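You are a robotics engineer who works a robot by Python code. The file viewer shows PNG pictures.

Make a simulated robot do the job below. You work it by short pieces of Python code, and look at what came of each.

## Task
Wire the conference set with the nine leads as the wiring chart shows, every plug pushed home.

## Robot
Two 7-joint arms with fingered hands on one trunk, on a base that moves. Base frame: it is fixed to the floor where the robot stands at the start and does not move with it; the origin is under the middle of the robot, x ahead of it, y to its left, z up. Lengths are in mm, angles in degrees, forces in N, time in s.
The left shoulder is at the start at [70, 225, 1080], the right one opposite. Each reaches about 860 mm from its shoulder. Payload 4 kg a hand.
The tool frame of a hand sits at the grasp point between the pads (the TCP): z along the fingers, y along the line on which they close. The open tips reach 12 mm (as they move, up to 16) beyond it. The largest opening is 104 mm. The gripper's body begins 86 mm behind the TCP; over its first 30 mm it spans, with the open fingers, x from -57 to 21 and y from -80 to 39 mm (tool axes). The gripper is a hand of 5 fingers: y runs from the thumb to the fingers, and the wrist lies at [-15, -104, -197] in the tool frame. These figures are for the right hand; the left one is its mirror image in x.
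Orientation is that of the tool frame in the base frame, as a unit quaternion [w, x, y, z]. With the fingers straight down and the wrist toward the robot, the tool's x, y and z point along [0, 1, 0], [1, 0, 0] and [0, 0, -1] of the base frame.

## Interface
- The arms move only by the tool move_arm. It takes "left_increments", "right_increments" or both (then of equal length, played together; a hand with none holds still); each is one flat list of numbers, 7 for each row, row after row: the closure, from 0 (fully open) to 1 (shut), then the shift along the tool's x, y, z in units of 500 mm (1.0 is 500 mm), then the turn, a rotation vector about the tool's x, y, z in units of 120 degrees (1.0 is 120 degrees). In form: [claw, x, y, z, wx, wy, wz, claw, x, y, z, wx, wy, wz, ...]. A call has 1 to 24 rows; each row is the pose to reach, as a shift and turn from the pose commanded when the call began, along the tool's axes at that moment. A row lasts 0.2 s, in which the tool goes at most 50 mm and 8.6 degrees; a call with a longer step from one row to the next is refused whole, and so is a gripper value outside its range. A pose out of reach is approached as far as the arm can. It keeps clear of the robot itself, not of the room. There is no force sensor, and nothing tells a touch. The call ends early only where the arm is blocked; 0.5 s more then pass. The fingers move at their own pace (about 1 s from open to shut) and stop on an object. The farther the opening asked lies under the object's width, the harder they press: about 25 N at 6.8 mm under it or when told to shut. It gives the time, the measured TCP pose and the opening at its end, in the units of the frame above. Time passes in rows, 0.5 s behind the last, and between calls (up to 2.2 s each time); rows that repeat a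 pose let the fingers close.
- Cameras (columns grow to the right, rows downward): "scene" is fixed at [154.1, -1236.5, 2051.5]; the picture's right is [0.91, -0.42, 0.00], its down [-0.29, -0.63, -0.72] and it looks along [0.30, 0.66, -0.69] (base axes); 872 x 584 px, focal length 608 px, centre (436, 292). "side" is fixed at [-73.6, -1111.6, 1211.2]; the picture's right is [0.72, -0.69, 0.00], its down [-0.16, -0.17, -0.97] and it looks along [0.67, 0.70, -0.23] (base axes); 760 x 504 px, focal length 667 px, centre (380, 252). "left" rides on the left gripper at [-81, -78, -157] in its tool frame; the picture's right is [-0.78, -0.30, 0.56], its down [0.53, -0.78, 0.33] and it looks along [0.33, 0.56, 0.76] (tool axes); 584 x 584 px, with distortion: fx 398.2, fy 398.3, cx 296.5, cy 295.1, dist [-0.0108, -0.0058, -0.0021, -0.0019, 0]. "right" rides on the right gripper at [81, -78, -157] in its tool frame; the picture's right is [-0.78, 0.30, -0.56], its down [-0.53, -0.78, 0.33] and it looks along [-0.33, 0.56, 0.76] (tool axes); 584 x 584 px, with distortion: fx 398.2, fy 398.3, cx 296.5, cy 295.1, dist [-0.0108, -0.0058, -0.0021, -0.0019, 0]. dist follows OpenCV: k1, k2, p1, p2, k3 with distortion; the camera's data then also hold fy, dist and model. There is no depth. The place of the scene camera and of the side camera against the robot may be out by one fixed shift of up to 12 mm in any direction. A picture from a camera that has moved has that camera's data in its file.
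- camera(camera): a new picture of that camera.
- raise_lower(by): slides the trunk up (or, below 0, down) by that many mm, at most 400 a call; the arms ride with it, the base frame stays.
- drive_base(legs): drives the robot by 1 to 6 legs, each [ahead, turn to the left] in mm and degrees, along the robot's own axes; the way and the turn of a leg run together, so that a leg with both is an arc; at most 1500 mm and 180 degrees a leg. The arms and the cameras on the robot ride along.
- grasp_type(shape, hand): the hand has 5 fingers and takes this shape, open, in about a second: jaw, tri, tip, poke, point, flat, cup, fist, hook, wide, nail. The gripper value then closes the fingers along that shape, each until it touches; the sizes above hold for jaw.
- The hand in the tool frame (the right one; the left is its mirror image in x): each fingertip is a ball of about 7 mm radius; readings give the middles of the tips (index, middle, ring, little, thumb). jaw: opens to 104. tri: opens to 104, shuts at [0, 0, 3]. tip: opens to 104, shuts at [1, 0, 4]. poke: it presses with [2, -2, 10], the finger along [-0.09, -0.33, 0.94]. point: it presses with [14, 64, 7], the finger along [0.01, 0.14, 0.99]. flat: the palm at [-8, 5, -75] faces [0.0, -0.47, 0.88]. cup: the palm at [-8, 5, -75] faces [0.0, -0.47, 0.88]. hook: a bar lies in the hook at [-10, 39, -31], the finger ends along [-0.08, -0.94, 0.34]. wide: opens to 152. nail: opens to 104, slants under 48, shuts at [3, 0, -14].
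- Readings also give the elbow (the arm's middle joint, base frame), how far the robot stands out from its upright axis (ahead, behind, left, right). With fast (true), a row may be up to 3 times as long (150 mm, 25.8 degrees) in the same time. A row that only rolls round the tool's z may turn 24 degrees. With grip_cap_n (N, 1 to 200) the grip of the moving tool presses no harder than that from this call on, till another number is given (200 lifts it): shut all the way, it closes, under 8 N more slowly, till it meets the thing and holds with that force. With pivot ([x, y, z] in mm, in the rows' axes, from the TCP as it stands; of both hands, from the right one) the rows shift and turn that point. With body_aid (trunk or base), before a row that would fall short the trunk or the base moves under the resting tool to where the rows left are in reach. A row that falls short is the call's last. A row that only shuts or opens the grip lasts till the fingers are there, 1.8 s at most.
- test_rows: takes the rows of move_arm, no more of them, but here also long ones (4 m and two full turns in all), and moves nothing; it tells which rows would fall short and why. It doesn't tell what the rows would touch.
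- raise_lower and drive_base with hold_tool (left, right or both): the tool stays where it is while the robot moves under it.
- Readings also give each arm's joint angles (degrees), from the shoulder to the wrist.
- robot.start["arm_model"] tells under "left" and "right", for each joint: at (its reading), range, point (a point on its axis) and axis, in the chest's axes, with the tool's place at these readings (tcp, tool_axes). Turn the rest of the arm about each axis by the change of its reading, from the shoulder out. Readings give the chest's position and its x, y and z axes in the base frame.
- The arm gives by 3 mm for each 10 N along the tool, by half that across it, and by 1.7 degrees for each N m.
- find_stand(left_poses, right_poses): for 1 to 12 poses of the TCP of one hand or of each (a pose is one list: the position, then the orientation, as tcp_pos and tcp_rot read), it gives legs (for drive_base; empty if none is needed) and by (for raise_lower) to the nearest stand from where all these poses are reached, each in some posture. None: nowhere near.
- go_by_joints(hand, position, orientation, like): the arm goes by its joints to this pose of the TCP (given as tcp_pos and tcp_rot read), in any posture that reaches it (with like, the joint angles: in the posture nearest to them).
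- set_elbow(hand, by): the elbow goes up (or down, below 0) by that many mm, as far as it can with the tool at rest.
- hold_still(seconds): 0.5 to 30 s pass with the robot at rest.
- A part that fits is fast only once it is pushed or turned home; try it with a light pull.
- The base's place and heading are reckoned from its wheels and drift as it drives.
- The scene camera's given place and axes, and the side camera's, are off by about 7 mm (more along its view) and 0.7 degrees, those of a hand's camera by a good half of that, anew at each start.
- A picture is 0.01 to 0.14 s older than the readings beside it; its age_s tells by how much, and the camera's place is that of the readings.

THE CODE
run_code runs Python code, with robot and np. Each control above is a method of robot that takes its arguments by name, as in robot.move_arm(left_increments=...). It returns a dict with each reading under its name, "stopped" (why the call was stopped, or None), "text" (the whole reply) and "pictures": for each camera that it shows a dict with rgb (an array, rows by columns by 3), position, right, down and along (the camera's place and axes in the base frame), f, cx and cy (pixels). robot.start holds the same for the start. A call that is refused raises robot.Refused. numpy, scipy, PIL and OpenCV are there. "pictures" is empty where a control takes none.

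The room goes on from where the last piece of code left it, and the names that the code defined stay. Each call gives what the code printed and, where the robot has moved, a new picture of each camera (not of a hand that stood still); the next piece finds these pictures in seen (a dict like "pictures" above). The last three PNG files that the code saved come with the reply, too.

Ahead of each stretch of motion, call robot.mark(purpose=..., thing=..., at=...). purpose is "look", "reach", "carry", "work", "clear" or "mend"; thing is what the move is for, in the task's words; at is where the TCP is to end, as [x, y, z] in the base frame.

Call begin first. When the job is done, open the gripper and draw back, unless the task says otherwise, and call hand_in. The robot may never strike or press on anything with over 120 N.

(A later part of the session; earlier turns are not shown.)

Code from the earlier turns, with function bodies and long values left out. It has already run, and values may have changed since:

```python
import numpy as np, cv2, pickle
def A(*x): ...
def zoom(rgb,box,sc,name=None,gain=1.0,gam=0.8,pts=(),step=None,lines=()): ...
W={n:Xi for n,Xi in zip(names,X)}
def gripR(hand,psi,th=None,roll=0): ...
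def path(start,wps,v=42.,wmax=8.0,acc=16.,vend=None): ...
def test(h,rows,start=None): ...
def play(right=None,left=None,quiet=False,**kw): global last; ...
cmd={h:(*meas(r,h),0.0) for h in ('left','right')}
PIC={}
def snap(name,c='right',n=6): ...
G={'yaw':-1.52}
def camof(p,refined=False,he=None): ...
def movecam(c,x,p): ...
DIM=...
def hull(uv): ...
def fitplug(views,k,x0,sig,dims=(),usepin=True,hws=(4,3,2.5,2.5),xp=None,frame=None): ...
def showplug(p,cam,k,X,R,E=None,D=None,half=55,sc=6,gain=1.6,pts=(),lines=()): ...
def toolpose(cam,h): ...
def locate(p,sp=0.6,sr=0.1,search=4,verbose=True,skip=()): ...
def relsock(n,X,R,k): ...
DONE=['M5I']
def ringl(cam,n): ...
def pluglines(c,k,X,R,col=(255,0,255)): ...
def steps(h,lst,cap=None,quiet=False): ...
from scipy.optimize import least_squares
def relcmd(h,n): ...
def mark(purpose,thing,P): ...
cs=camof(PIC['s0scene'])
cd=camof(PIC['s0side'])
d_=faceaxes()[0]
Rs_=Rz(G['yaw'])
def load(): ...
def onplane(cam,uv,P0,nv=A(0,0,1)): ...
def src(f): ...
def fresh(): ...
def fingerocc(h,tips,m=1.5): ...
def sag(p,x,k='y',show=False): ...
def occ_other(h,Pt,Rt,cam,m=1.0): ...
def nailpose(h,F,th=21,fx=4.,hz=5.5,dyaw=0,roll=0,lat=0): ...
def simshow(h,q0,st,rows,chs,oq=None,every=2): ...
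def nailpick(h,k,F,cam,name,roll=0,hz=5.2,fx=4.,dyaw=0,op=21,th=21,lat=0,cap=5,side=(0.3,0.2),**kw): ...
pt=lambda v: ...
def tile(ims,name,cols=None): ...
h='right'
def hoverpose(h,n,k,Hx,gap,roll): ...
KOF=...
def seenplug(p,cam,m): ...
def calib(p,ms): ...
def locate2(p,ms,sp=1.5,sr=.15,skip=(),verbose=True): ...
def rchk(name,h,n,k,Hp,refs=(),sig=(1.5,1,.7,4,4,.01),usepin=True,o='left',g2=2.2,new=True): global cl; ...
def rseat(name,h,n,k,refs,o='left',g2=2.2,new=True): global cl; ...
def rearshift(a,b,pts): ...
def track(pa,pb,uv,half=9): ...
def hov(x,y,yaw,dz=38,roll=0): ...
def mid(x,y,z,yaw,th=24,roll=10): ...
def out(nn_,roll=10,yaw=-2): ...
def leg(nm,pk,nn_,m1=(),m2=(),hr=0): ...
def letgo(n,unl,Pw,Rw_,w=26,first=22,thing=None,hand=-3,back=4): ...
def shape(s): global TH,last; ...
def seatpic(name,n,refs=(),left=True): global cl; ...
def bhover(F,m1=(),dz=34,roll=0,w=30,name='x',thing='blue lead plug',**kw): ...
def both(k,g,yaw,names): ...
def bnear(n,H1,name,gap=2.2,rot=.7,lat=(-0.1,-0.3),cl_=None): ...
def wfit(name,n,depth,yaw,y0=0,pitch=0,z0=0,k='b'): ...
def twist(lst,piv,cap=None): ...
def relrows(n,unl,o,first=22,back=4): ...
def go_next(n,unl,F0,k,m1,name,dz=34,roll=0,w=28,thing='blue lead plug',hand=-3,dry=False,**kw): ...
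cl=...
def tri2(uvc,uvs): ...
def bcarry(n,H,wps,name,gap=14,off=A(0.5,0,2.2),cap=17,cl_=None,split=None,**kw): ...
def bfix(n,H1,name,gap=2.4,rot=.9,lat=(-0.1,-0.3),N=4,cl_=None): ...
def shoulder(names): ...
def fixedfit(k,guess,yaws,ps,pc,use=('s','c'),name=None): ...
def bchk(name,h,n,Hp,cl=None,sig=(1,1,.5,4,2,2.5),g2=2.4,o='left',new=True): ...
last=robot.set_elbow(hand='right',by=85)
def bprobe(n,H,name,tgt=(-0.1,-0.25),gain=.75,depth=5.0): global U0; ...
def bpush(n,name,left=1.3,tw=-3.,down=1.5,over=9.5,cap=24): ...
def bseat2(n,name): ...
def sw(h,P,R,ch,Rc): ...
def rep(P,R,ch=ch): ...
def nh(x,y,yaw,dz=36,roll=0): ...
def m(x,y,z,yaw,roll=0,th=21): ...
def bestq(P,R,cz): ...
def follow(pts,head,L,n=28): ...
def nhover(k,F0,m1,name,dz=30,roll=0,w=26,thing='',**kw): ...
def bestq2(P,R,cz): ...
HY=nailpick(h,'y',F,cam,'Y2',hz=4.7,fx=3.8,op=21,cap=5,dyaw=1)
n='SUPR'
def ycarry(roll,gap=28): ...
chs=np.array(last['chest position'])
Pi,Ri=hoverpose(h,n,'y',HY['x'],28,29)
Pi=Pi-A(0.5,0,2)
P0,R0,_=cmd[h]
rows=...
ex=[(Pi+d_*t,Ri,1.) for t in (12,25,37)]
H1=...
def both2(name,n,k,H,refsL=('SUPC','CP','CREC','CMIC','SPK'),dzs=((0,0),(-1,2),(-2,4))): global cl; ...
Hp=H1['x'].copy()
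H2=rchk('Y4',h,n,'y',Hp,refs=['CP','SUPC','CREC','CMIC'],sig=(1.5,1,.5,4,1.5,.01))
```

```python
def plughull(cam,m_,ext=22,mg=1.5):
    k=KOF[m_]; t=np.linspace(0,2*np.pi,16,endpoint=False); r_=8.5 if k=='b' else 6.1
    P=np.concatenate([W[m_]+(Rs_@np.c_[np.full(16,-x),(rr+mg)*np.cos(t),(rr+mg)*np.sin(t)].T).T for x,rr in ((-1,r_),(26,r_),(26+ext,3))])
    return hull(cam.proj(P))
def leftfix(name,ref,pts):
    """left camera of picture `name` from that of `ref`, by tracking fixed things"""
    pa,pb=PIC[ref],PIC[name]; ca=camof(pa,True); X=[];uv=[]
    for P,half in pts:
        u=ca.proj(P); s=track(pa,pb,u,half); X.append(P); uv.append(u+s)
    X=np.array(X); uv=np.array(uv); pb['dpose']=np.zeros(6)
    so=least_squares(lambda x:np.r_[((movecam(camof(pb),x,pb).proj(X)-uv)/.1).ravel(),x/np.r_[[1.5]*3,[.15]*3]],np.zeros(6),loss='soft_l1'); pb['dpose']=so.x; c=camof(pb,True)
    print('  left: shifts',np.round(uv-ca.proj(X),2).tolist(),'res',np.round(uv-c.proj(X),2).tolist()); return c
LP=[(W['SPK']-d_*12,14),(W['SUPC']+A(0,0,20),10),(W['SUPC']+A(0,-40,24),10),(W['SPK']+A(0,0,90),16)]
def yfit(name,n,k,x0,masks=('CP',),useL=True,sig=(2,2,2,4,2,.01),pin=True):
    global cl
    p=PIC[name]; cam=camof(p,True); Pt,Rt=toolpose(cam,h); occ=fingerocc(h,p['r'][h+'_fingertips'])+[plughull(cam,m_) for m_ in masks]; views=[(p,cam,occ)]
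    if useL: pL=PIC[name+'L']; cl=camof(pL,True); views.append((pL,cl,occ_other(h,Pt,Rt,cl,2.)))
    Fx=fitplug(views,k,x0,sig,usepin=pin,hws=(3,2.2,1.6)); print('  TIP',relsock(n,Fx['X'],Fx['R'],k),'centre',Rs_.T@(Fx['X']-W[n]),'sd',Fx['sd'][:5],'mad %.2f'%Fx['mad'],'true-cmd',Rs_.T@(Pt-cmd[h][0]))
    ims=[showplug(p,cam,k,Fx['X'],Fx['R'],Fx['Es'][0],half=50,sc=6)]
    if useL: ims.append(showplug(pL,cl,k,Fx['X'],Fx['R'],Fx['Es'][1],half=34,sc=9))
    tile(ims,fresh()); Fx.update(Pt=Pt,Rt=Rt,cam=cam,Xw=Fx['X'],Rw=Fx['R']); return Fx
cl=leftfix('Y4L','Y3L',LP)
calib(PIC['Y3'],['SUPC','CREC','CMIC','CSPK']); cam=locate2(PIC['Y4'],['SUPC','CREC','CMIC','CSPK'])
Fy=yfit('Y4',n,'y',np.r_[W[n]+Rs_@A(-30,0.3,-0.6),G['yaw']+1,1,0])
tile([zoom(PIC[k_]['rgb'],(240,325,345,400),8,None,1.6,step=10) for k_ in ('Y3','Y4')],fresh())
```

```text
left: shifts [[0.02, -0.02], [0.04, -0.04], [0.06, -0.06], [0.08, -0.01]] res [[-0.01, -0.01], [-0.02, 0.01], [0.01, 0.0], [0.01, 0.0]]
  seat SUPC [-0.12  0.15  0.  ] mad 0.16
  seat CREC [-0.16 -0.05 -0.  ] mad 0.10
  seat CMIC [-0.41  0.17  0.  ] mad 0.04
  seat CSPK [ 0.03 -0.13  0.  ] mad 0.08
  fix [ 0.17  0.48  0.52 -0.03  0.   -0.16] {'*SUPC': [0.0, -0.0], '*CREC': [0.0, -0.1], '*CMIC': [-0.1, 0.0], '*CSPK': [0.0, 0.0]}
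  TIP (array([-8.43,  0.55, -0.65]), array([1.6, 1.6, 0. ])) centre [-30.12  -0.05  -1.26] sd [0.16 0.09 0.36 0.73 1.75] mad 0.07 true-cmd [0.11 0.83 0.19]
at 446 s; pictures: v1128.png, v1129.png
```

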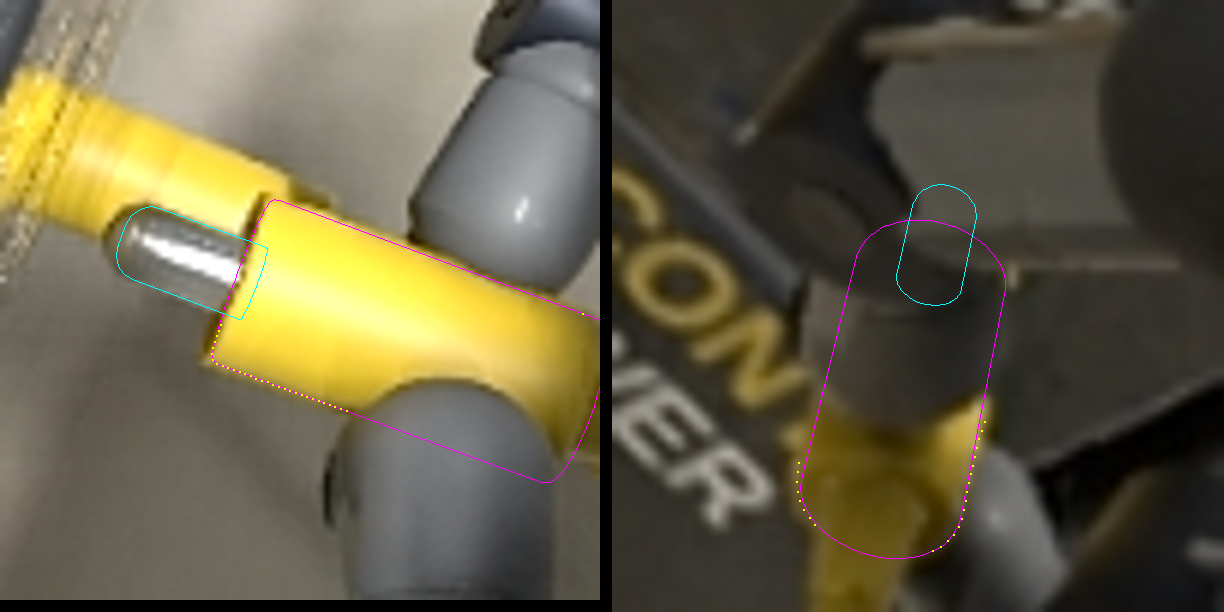

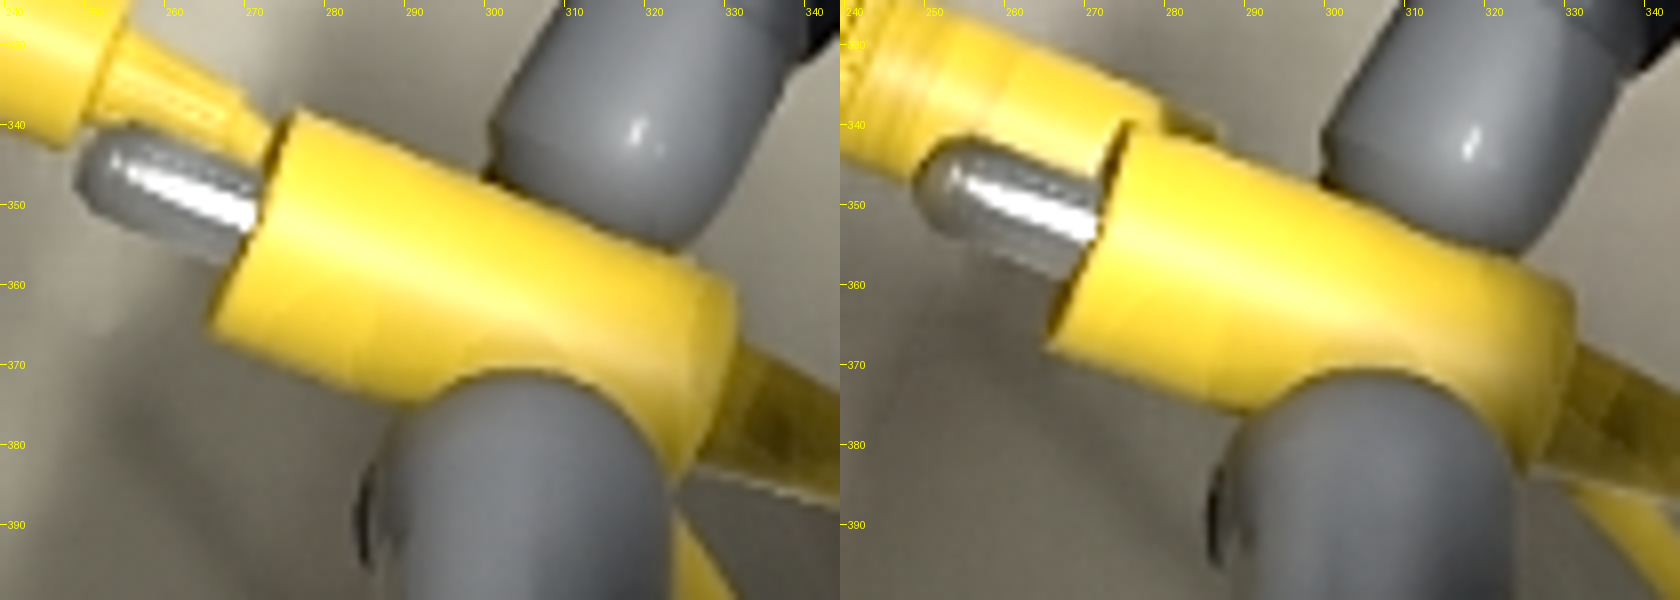

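```python
tipw=W[n]+Rs_@A(-7.9,0.6,-0.4)
mark('work','yellow lead plug into SUPPLY RECORDER',cmd[h][0]+d_*16.8)
r=twist([(3.0,-0.5,0.3,-1.2,-1.5),(7.0,-0.55,0.3,-1.2,-1.5),(11.5,-0.55,0.3,-1.2,-1.5)],tipw)
U0=relcmd(h,n)+A(8.9-3.6,0,0)
def ylook(name,n,depth,refs,masks,y0=0,z0=0,yaw=0,pitch=0,lref='Y3L',**kw):
    p=snap(name,h,5); pL=snap(name+'L','left',6); leftfix(name+'L',lref,LP); locate2(p,refs)
    print('  load',load(),last[h+'_fingertips'][0],last[h+'_fingertips'][4],'cmd',relcmd(h,n))
    k=KOF[n]; return yfit(name,n,k,np.r_[W[n]+Rs_@A(depth-DIM[k]['L']-DIM[k]['pl'],y0,z0),G['yaw']+yaw,pitch,0],masks=masks,**kw)
Fy=ylook('Y5',n,3.3,['SUPC','CREC','CMIC','CSPK'],('CP',),pin=False)
zoom(PIC['Y5']['rgb'],(235,320,345,400),8,fresh(),1.6,step=10)
```

```text
r t447.4 [855.5 112.4 904.6] err [-1.99  1.07  1.05] [-0.28  0.    0.22] w 6.3 q [  90.   -8.  -93.   62. -106.   92.   -6.] el [ 653. -163. 1126.] cz 1126.8
  left: shifts [[0.21, 0.03], [-0.17, -0.16], [-0.28, -0.24], [0.04, 0.01]] res [[0.03, 0.07], [0.01, 0.03], [-0.05, -0.01], [0.0, -0.1]]
  fix [ 0.73  0.06 -1.29 -0.    0.13 -0.09] {'*SUPC': [0.1, 0.0], '*CREC': [-0.1, -0.0], '*CMIC': [0.0, 0.0], '*CSPK': [-0.1, -0.0]}
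  load [-2.87 -3.39 -0.03] [2.7, 9.0, -13.6] [1.6, -13.0, -14.4] cmd [-20.72   3.67 -14.02]
  TIP (array([ 1.97,  0.2 , -0.16]), array([ 0.37,  0.72, -0.  ])) centre [-19.73   0.06  -0.44] sd [0.14 0.11 0.37 0.91 1.68] mad 0.04 true-cmd [-1.2   1.4   0.34]
at 447 s; pictures: scene, right, side, v1130.png, v1131.png
```

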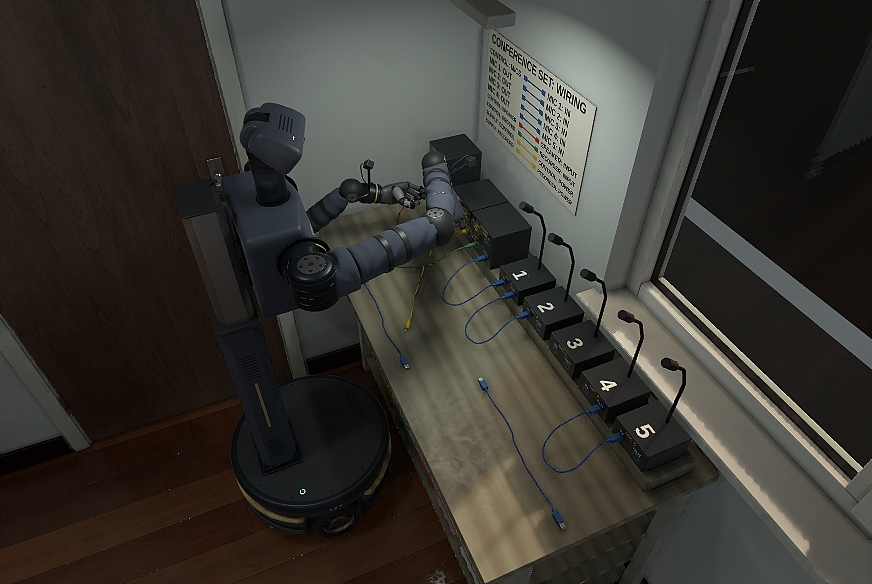

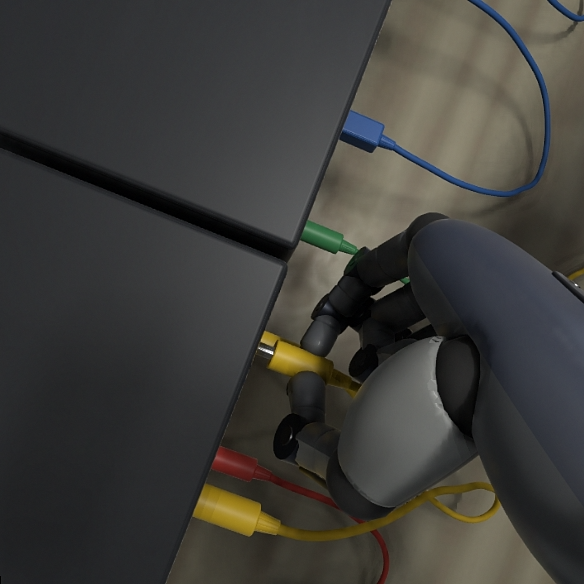

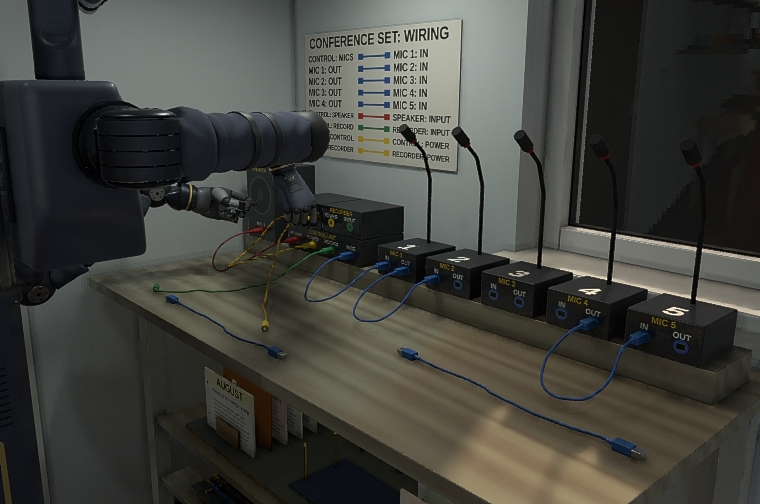

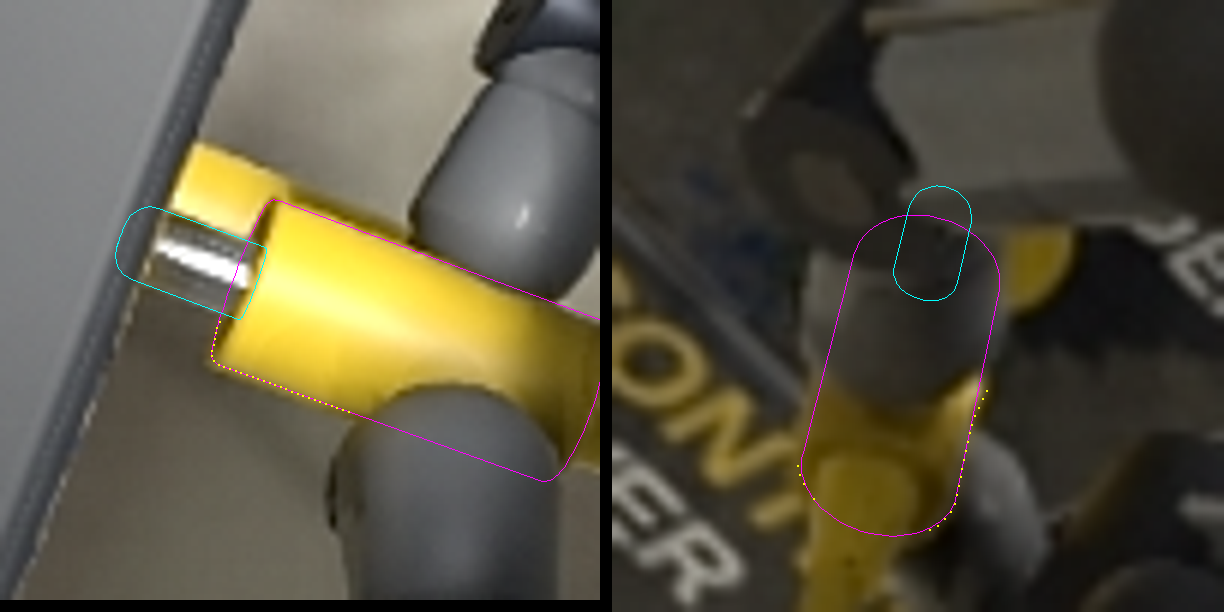

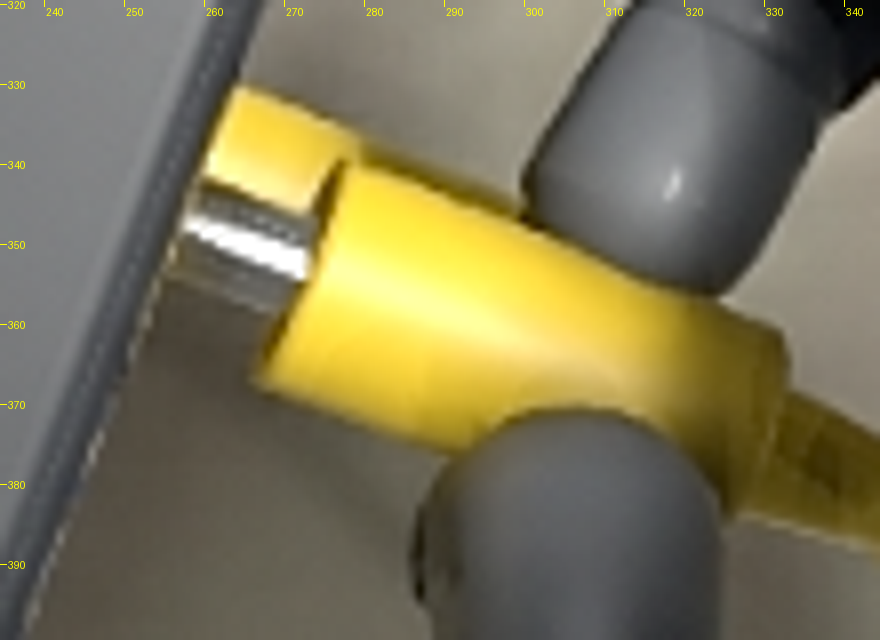

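```python
r=steps(h,[(2.5,-0.3,0.2),(5.5,-0.5,0.2),(8.3,-0.9,0.1),(10.6,-1.3,-0.1),(12.5,-1.7,-0.2)],cap=24)
Fy=ylook('Y6',n,8.0,['SUPC','CREC','CMIC','CSPK'],('CP',),pin=False)
def flushpic(name,n):
    k=KOF[n]; X=W[n]-d_*DIM[k]['L']; p=PIC[name]; cam=camof(p,True); pL=PIC[name+'L']; cl=camof(pL,True); c=cam.proj(X); c2=cl.proj(X)
    tile([zoom(p['rgb'],(*(c-A(40,38)),*(c+A(55,38))),7,None,1.6,lines=pluglines(cam,k,X,Rs_)[:1]),zoom(pL['rgb'],(*(c2-A(36,30)),*(c2+A(36,36))),8,None,2.2,lines=pluglines(cl,k,X,Rs_)[:1])],fresh())
flushpic('Y6',n)
```

```text
r t448.7 [865.5 110.7 905.1] err [-4.44  1.42  1.75] [-0.31  0.05  0.47] w 5.5 q [  90.   -8.  -93.   59. -106.   92.   -8.] el [ 650. -160. 1130.] cz 1127.1
  left: shifts [[0.83, 0.41], [-0.22, -0.06], [-0.44, -0.2], [0.09, 0.03]] res [[0.12, 0.13], [0.04, 0.05], [-0.14, -0.01], [-0.03, -0.64]]
  fix [-1.23  0.31  0.77 -0.   -0.06 -0.17] {'*SUPC': [-0.1, 0.0], '*CREC': [0.1, -0.0], '*CMIC': [-0.1, -0.0], '*CSPK': [0.2, 0.0]}
  load [-4.02 -7.98  1.11] [3.5, 9.2, -12.5] [1.1, -11.8, -15.6] cmd [ -8.22   1.97 -14.22]
  TIP (array([ 8.23, -0.33,  0.51]), array([-0.72,  0.24,  0.  ])) centre [-13.47  -0.06   0.42] sd [0.78 0.21 0.55 1.66 1.85] mad 0.05 true-cmd [-5.32  2.98  1.11]
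at 449 s; pictures: scene, right, side, v1132.png, v1133.png
```

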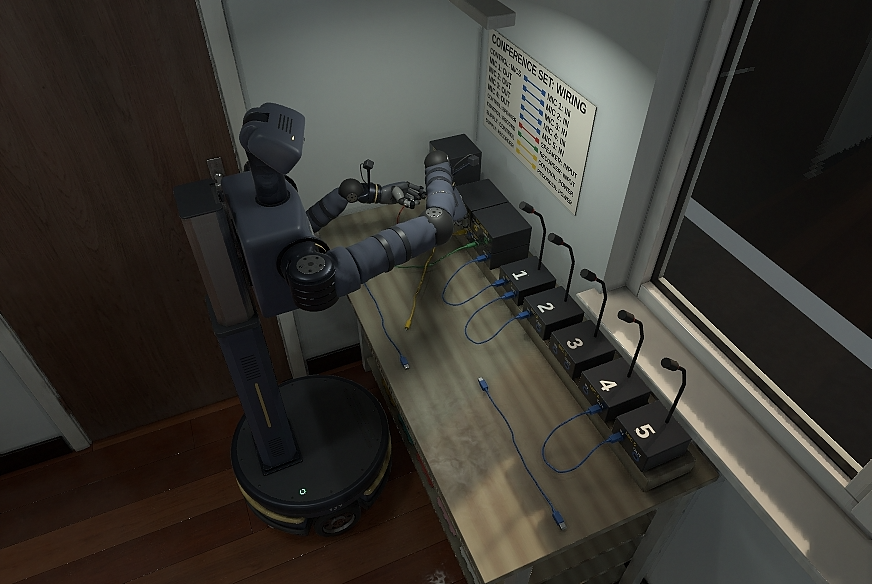

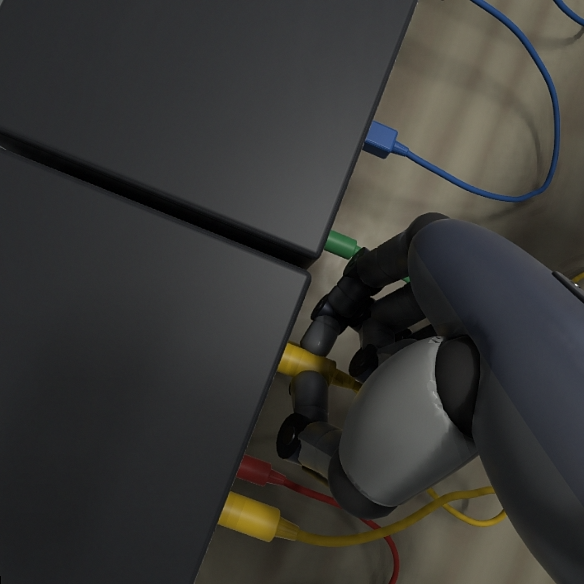

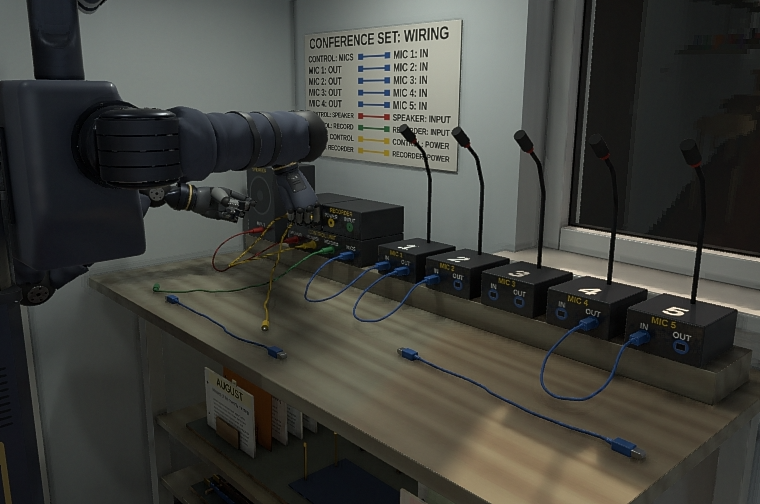

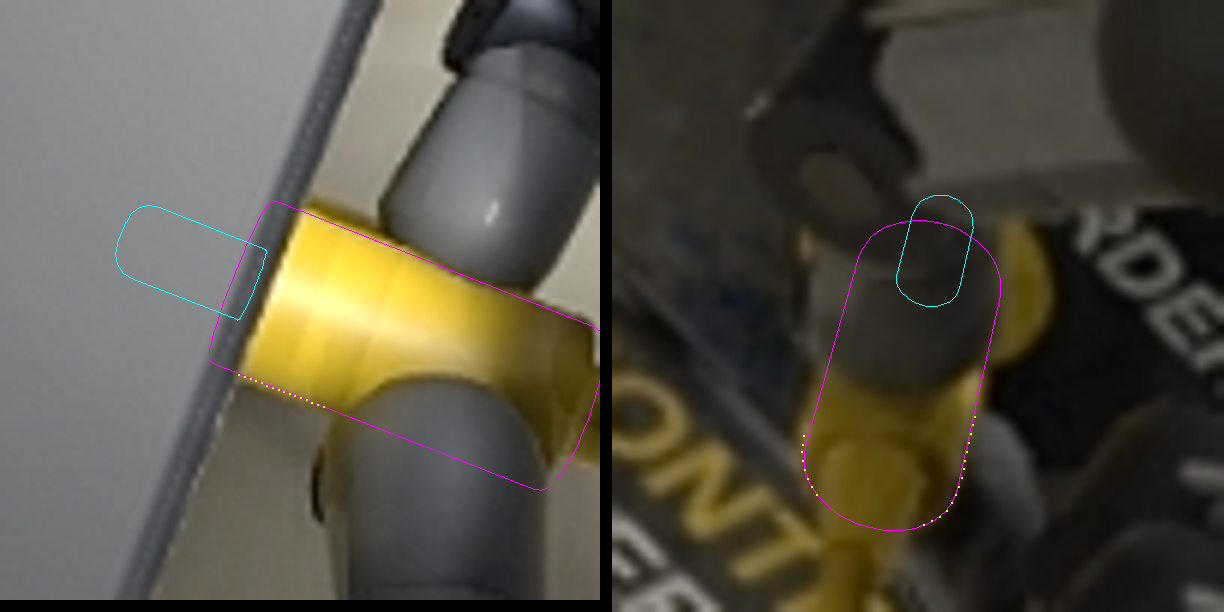

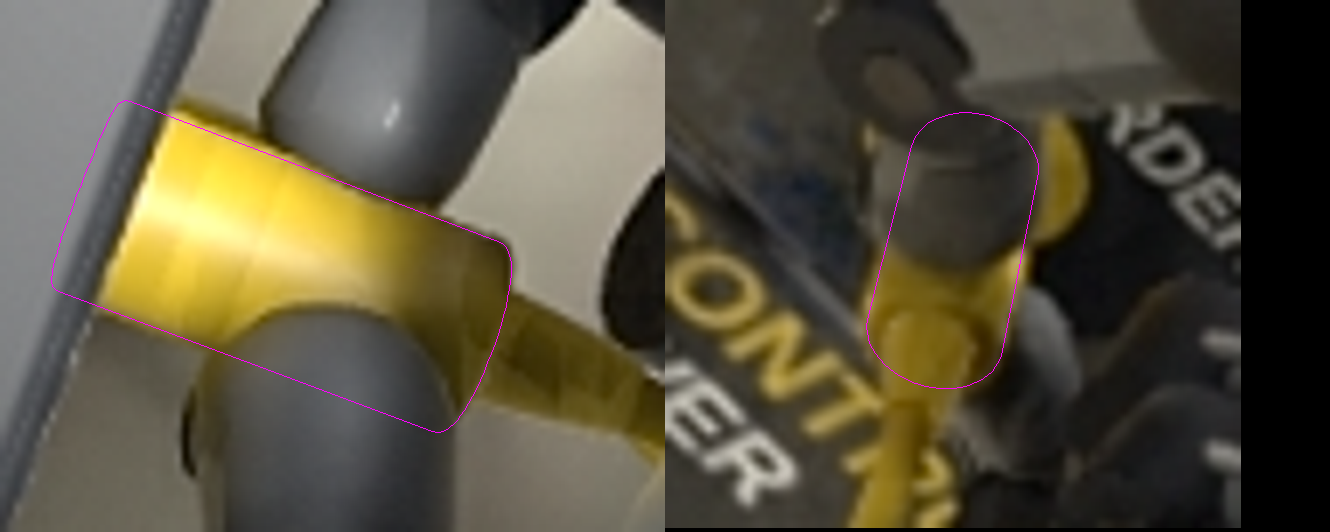

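```python
r=steps(h,[(2.5,-0.9,-0.3)],cap=25)
Fy=ylook('Y7',n,8.7,['SUPC','CREC','CMIC','CSPK'],('CP',),pin=False); flushpic('Y7',n)
pa,pb=PIC['Y6L'],PIC['Y7L']; ca=camof(pa,True)
print('boot',track(pa,pb,ca.proj(W[n]-d_*30),7),'ref',track(pa,pb,ca.proj(W['SUPC']+A(0,-40,24)),10),'px/mm',ca.proj(W[n]-d_*29)-ca.proj(W[n]-d_*30))
```

```text
r t449.2 [865.8 110.6 905.2] err [-6.61  2.29  2.15] [-0.31  0.05  0.47] w 5.5 q [  90.   -8.  -93.   59. -106.   92.   -9.] el [ 651. -158. 1125.] cz 1127.1
  left: shifts [[1.35, 0.59], [-0.7, -0.11], [-1.05, -0.36], [-0.01, 0.04]] res [[0.15, 0.12], [0.05, 0.04], [-0.13, 0.0], [-0.05, -1.32]]
  fix [-1.29  0.26  0.92  0.   -0.08 -0.16] {'*SUPC': [-0.1, 0.0], '*CREC': [0.1, 0.0], '*CMIC': [-0.1, -0.0], '*CSPK': [0.2, -0.0]}
  load [ -4.59 -14.85   1.11] [3.0, 8.5, -13.1] [0.8, -12.2, -15.8] cmd [ -5.72   1.07 -14.52]
  TIP (array([ 8.4 , -0.35,  0.45]), array([-0.56,  0.23,  0.  ])) centre [-13.3   -0.14   0.36] sd [0.79 0.19 0.55 1.66 1.86] mad 0.08 true-cmd [-7.47  3.85  1.56]
boot [-0.32 -0.35] ref [-0.6  -0.15] px/mm [ 0.22 -0.96]
at 449 s; pictures: scene, side, v1134.png, v1135.png
```

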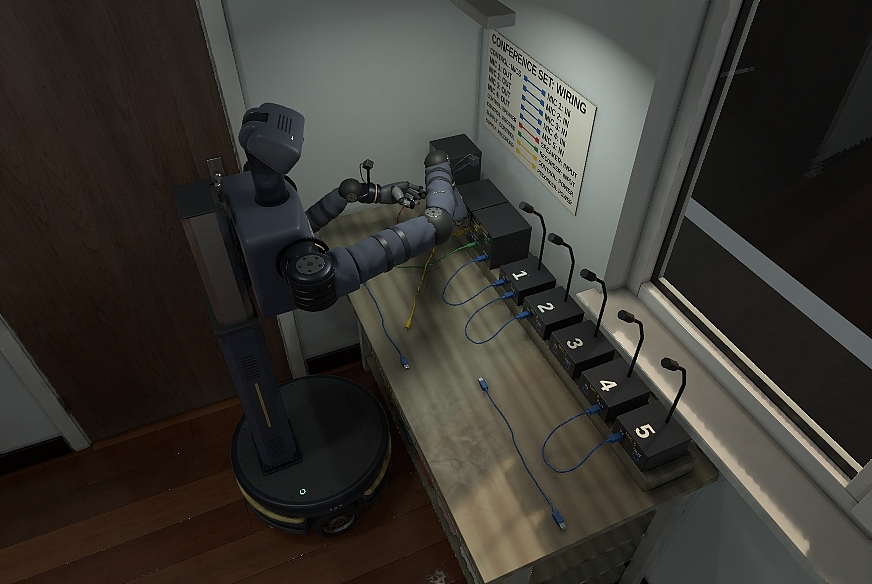

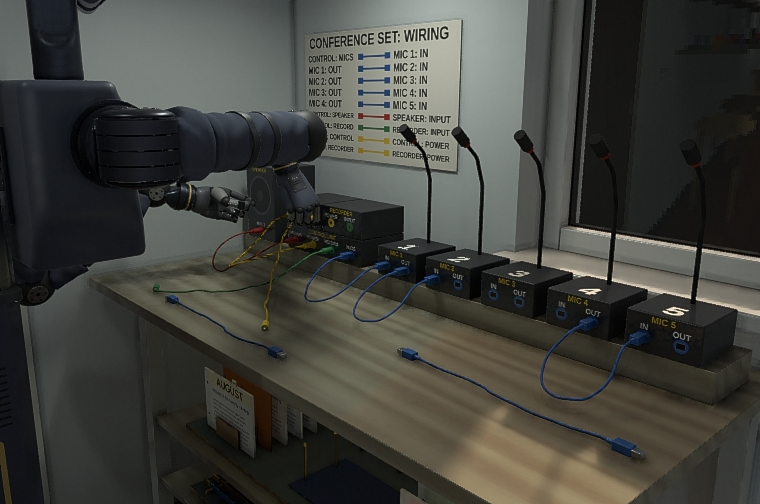

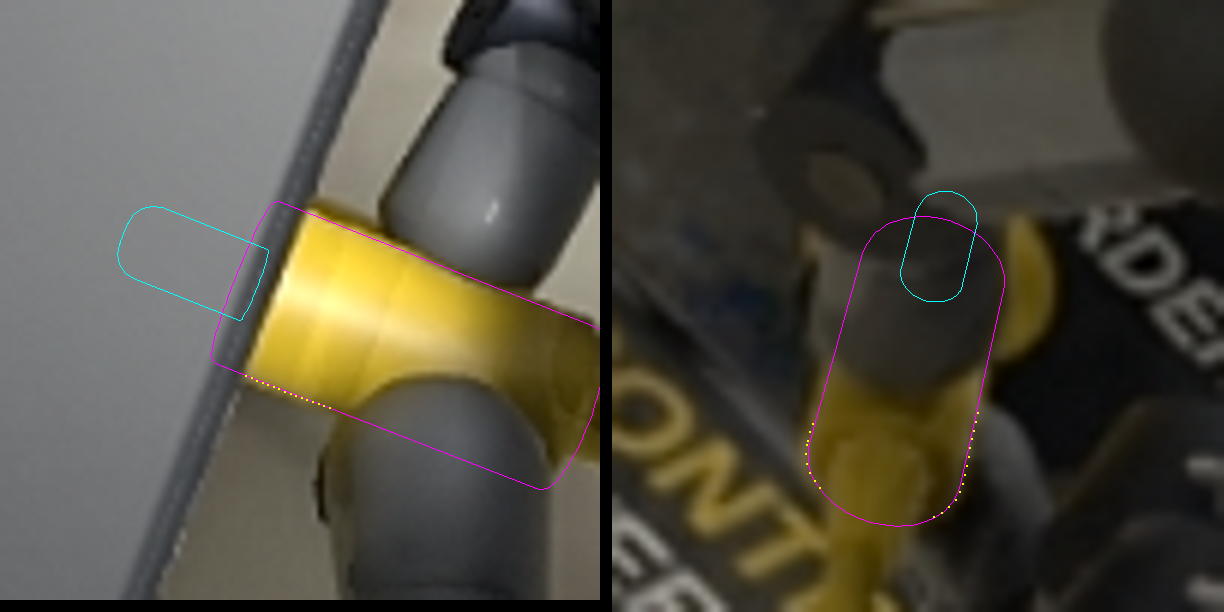

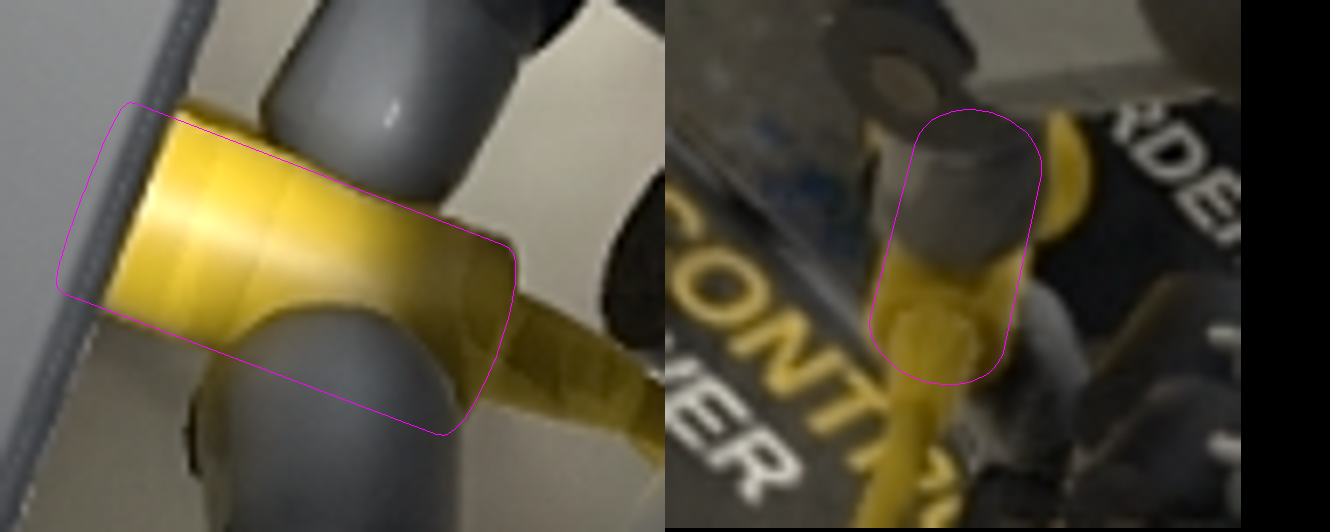

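```python
DONE.append('SUPR')
print(tri2((408,325),(265,327)),onplane(cs,A(410,317),A(580,-100,785)),onplane(cs,A(413,305),A(580,-100,785)),onplane(cd,A(265,327),A(580,-130,788)))
ps=snap('Y7s','side',10); pc=snap('Y7c','scene',10)
g0=onplane(cd,A(265,327),A(580,-130,788))
Fg=fixedfit('y',g0[:2],(-135,-122,-110),ps,pc)
```

```text
(array([ 579., -130.,  784.]), array([-0.4, -0.1,  0.2,  0.1])) [ 597.18 -105.34  785.  ] [624.31 -64.39 785.  ] [ 573.28 -138.39  788.  ]
   [ 574.2 -135.8  788.3 -128.4] mad 0.08
   [ 574.6 -136.9  788.3 -123.2] mad 0.05
   [ 575.8 -137.1  788.3 -117. ] mad 0.07
at 449 s; pictures: v1136.png
```

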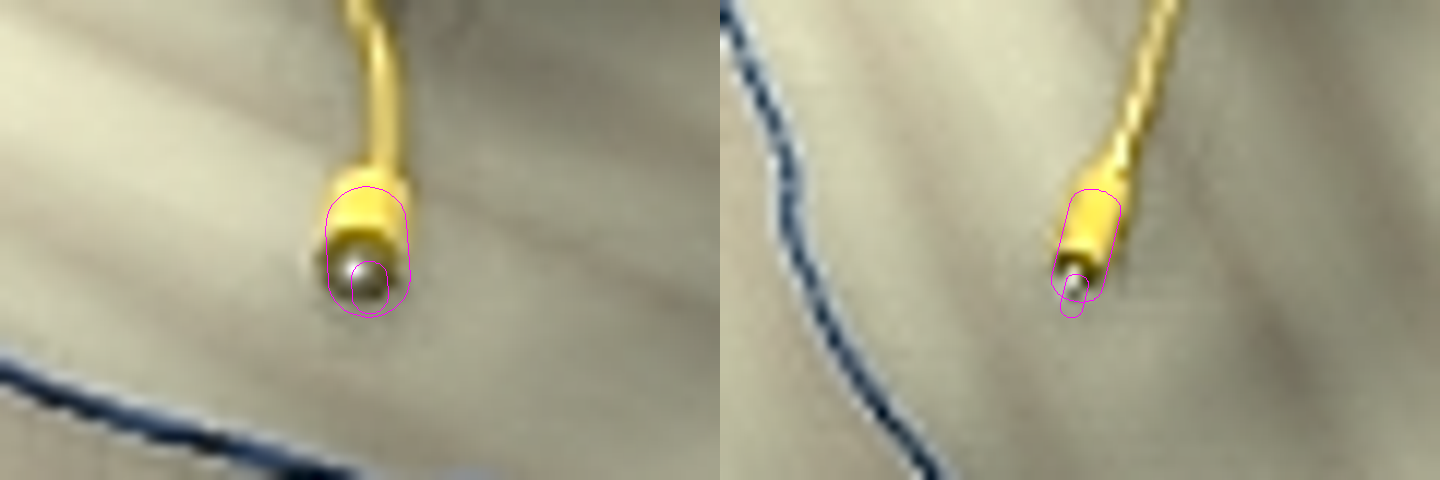

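```python
res=go_next('SUPR',(-13.4,4.0,-13.4),(578,-131,-127),'y',[m(790,88,958,-6,26),m(680,-30,905,-62,13)],'Z1',dz=32,roll=2,w=24,thing='yellow lead plug')
if res:
    F,cam,p=res
    pL=snap('Z1L','left',6); cl=locate(pL,1.5,.15,skip=list(DONE),verbose=True); ims=[]
    for m_ in ('SUPR','SUPC'):
        X=W[m_]-d_*12.8; c2=cl.proj(X); ims.append(zoom(pL['rgb'],(*(c2-A(36,30)),*(c2+A(36,30))),8,None,1.8,lines=pluglines(cl,'y',X,Rs_)[:1]))
    tile(ims,fresh())
```

```text
24 rows; err 0.0 margin 1 end 29 step 10 q [ 73.  36. -94. 105. -67.  88. 111.] elbow [ 593. -400. 1045.] {('table', 'hand'): -2, ('stack', 'hand'): 4} other None | every row is in reach 
r t455.0 [ 582.5 -127.   806.3] err [ 2.05 -0.91  0.82] [-0.21  0.1   0.04] w 24.9 q [  87.   33. -112.  105.  -58.   77.  106.] el [ 612. -388. 1104.] cz 1126.7
plug [ 577.93 -130.26  788.35 -128.15    0.03    0.01] sd [0.11 0.11 0.29 0.42 0.49 0.5 ] mad 0.06
  along 0.0 -> [ 577.96 -130.26  788.4  -128.      0.05    0.02] mad 0.05
located [ 0.35  0.6   0.38 -0.01 -0.01  0.  ] {'RECP': ([0.01, 0.04], 72), 'RECI': ([-0.01, -0.03], 72)}
at 455 s; pictures: scene, right, side, v1137.png, v1138.png
```

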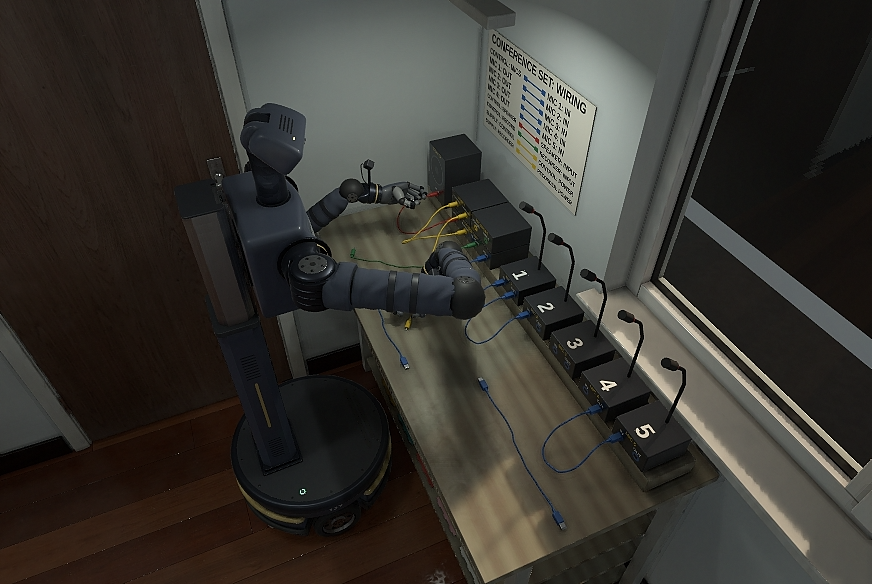

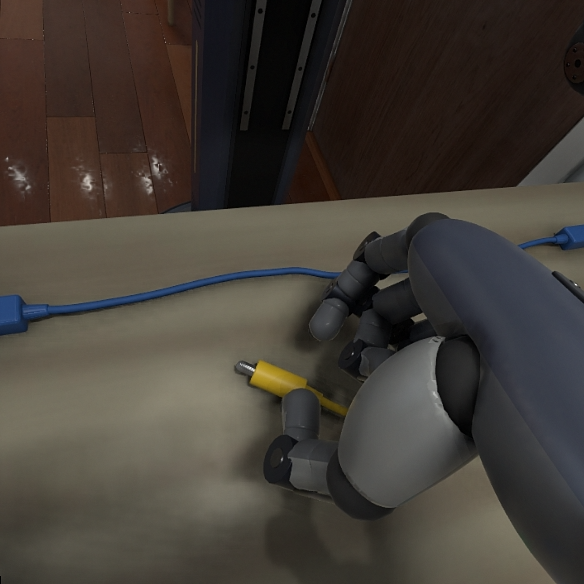

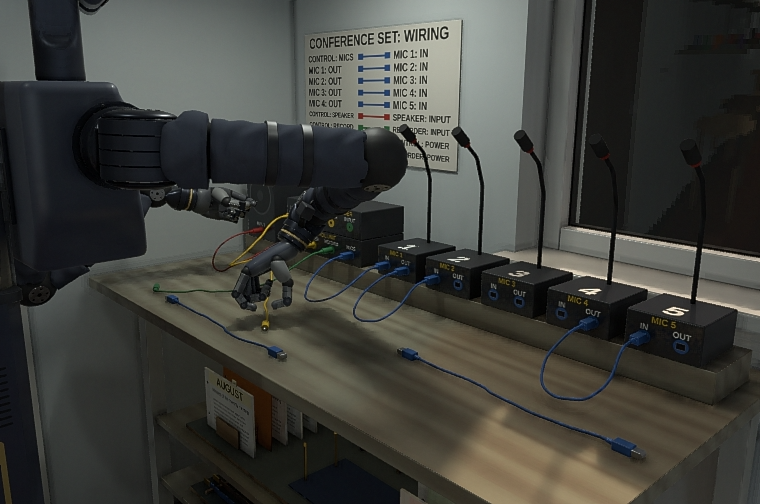

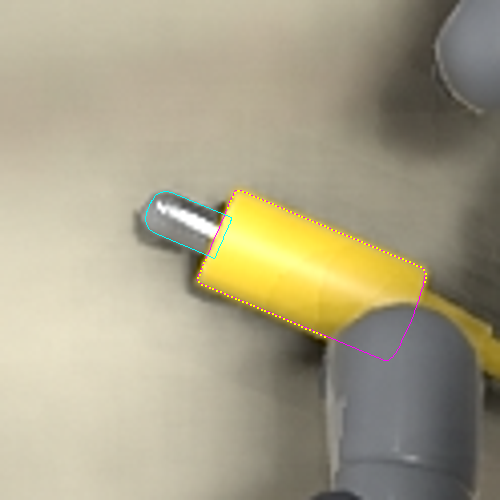

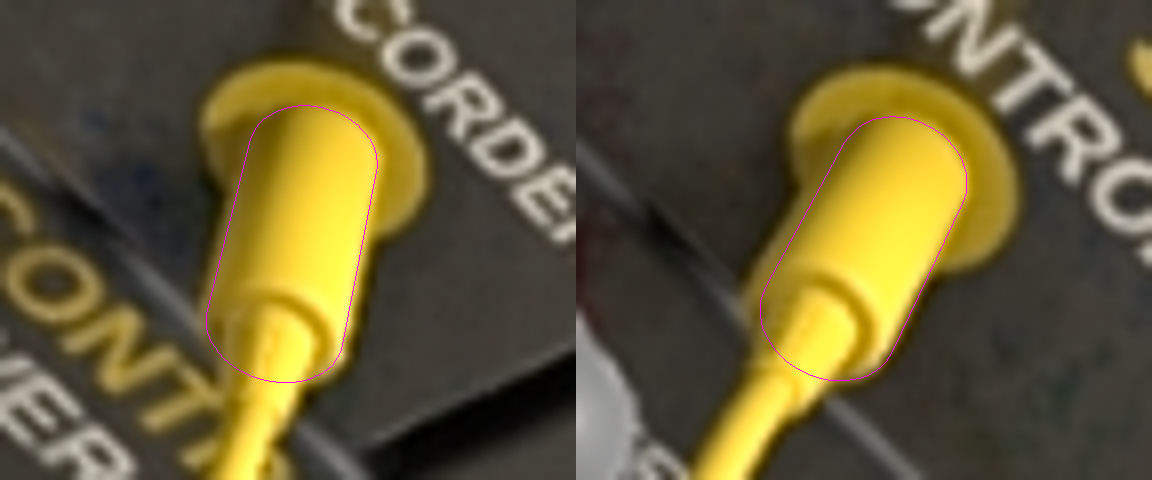

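```python
mark('reach','yellow lead plug',nailpose(h,F)[0])
HY=nailpick(h,'y',F,cam,'Z2',hz=4.5,fx=3.8,op=21,cap=5)
```

```text
6 rows; err 0.0 margin 34 end 34 step 1 q [  83.   33. -113.  102.  -59.   75.  102.] elbow [ 611. -389. 1083.] {('table', 'hand'): -5} other None | every row is in reach 
r t457.2 [ 579.2 -129.4  774.4] err [ 1.57 -0.18  3.71] [-0.29 -0.29  0.06] w 10.1 q [  83.   33. -113.  102.  -59.   75.  103.] el [ 611. -390. 1085.] cz 1126.7
true-target [1.32 0.16 1.82] balls 5.4 7.5 sep 26.2 [  3.1  11.5 -13.2] [  3.  -14.6 -15.4] load [-2.87 -2.25 -0.03] []
on the table [ 2.08  0.1  14.1   0.    0.    0.  ]
in hand [ 1.19  1.29 14.21 -0.09 -0.02  0.  ] sd [0.09 0.18 0.35 0.69 1.28 0.01] mad 0.12 124 tip [22.89  1.26 14.21]
plug-pinch [ 3.47 -0.26 -0.23] sag (3.3, 2.2)
at 457 s; pictures: scene, right, side, v1139.png
```

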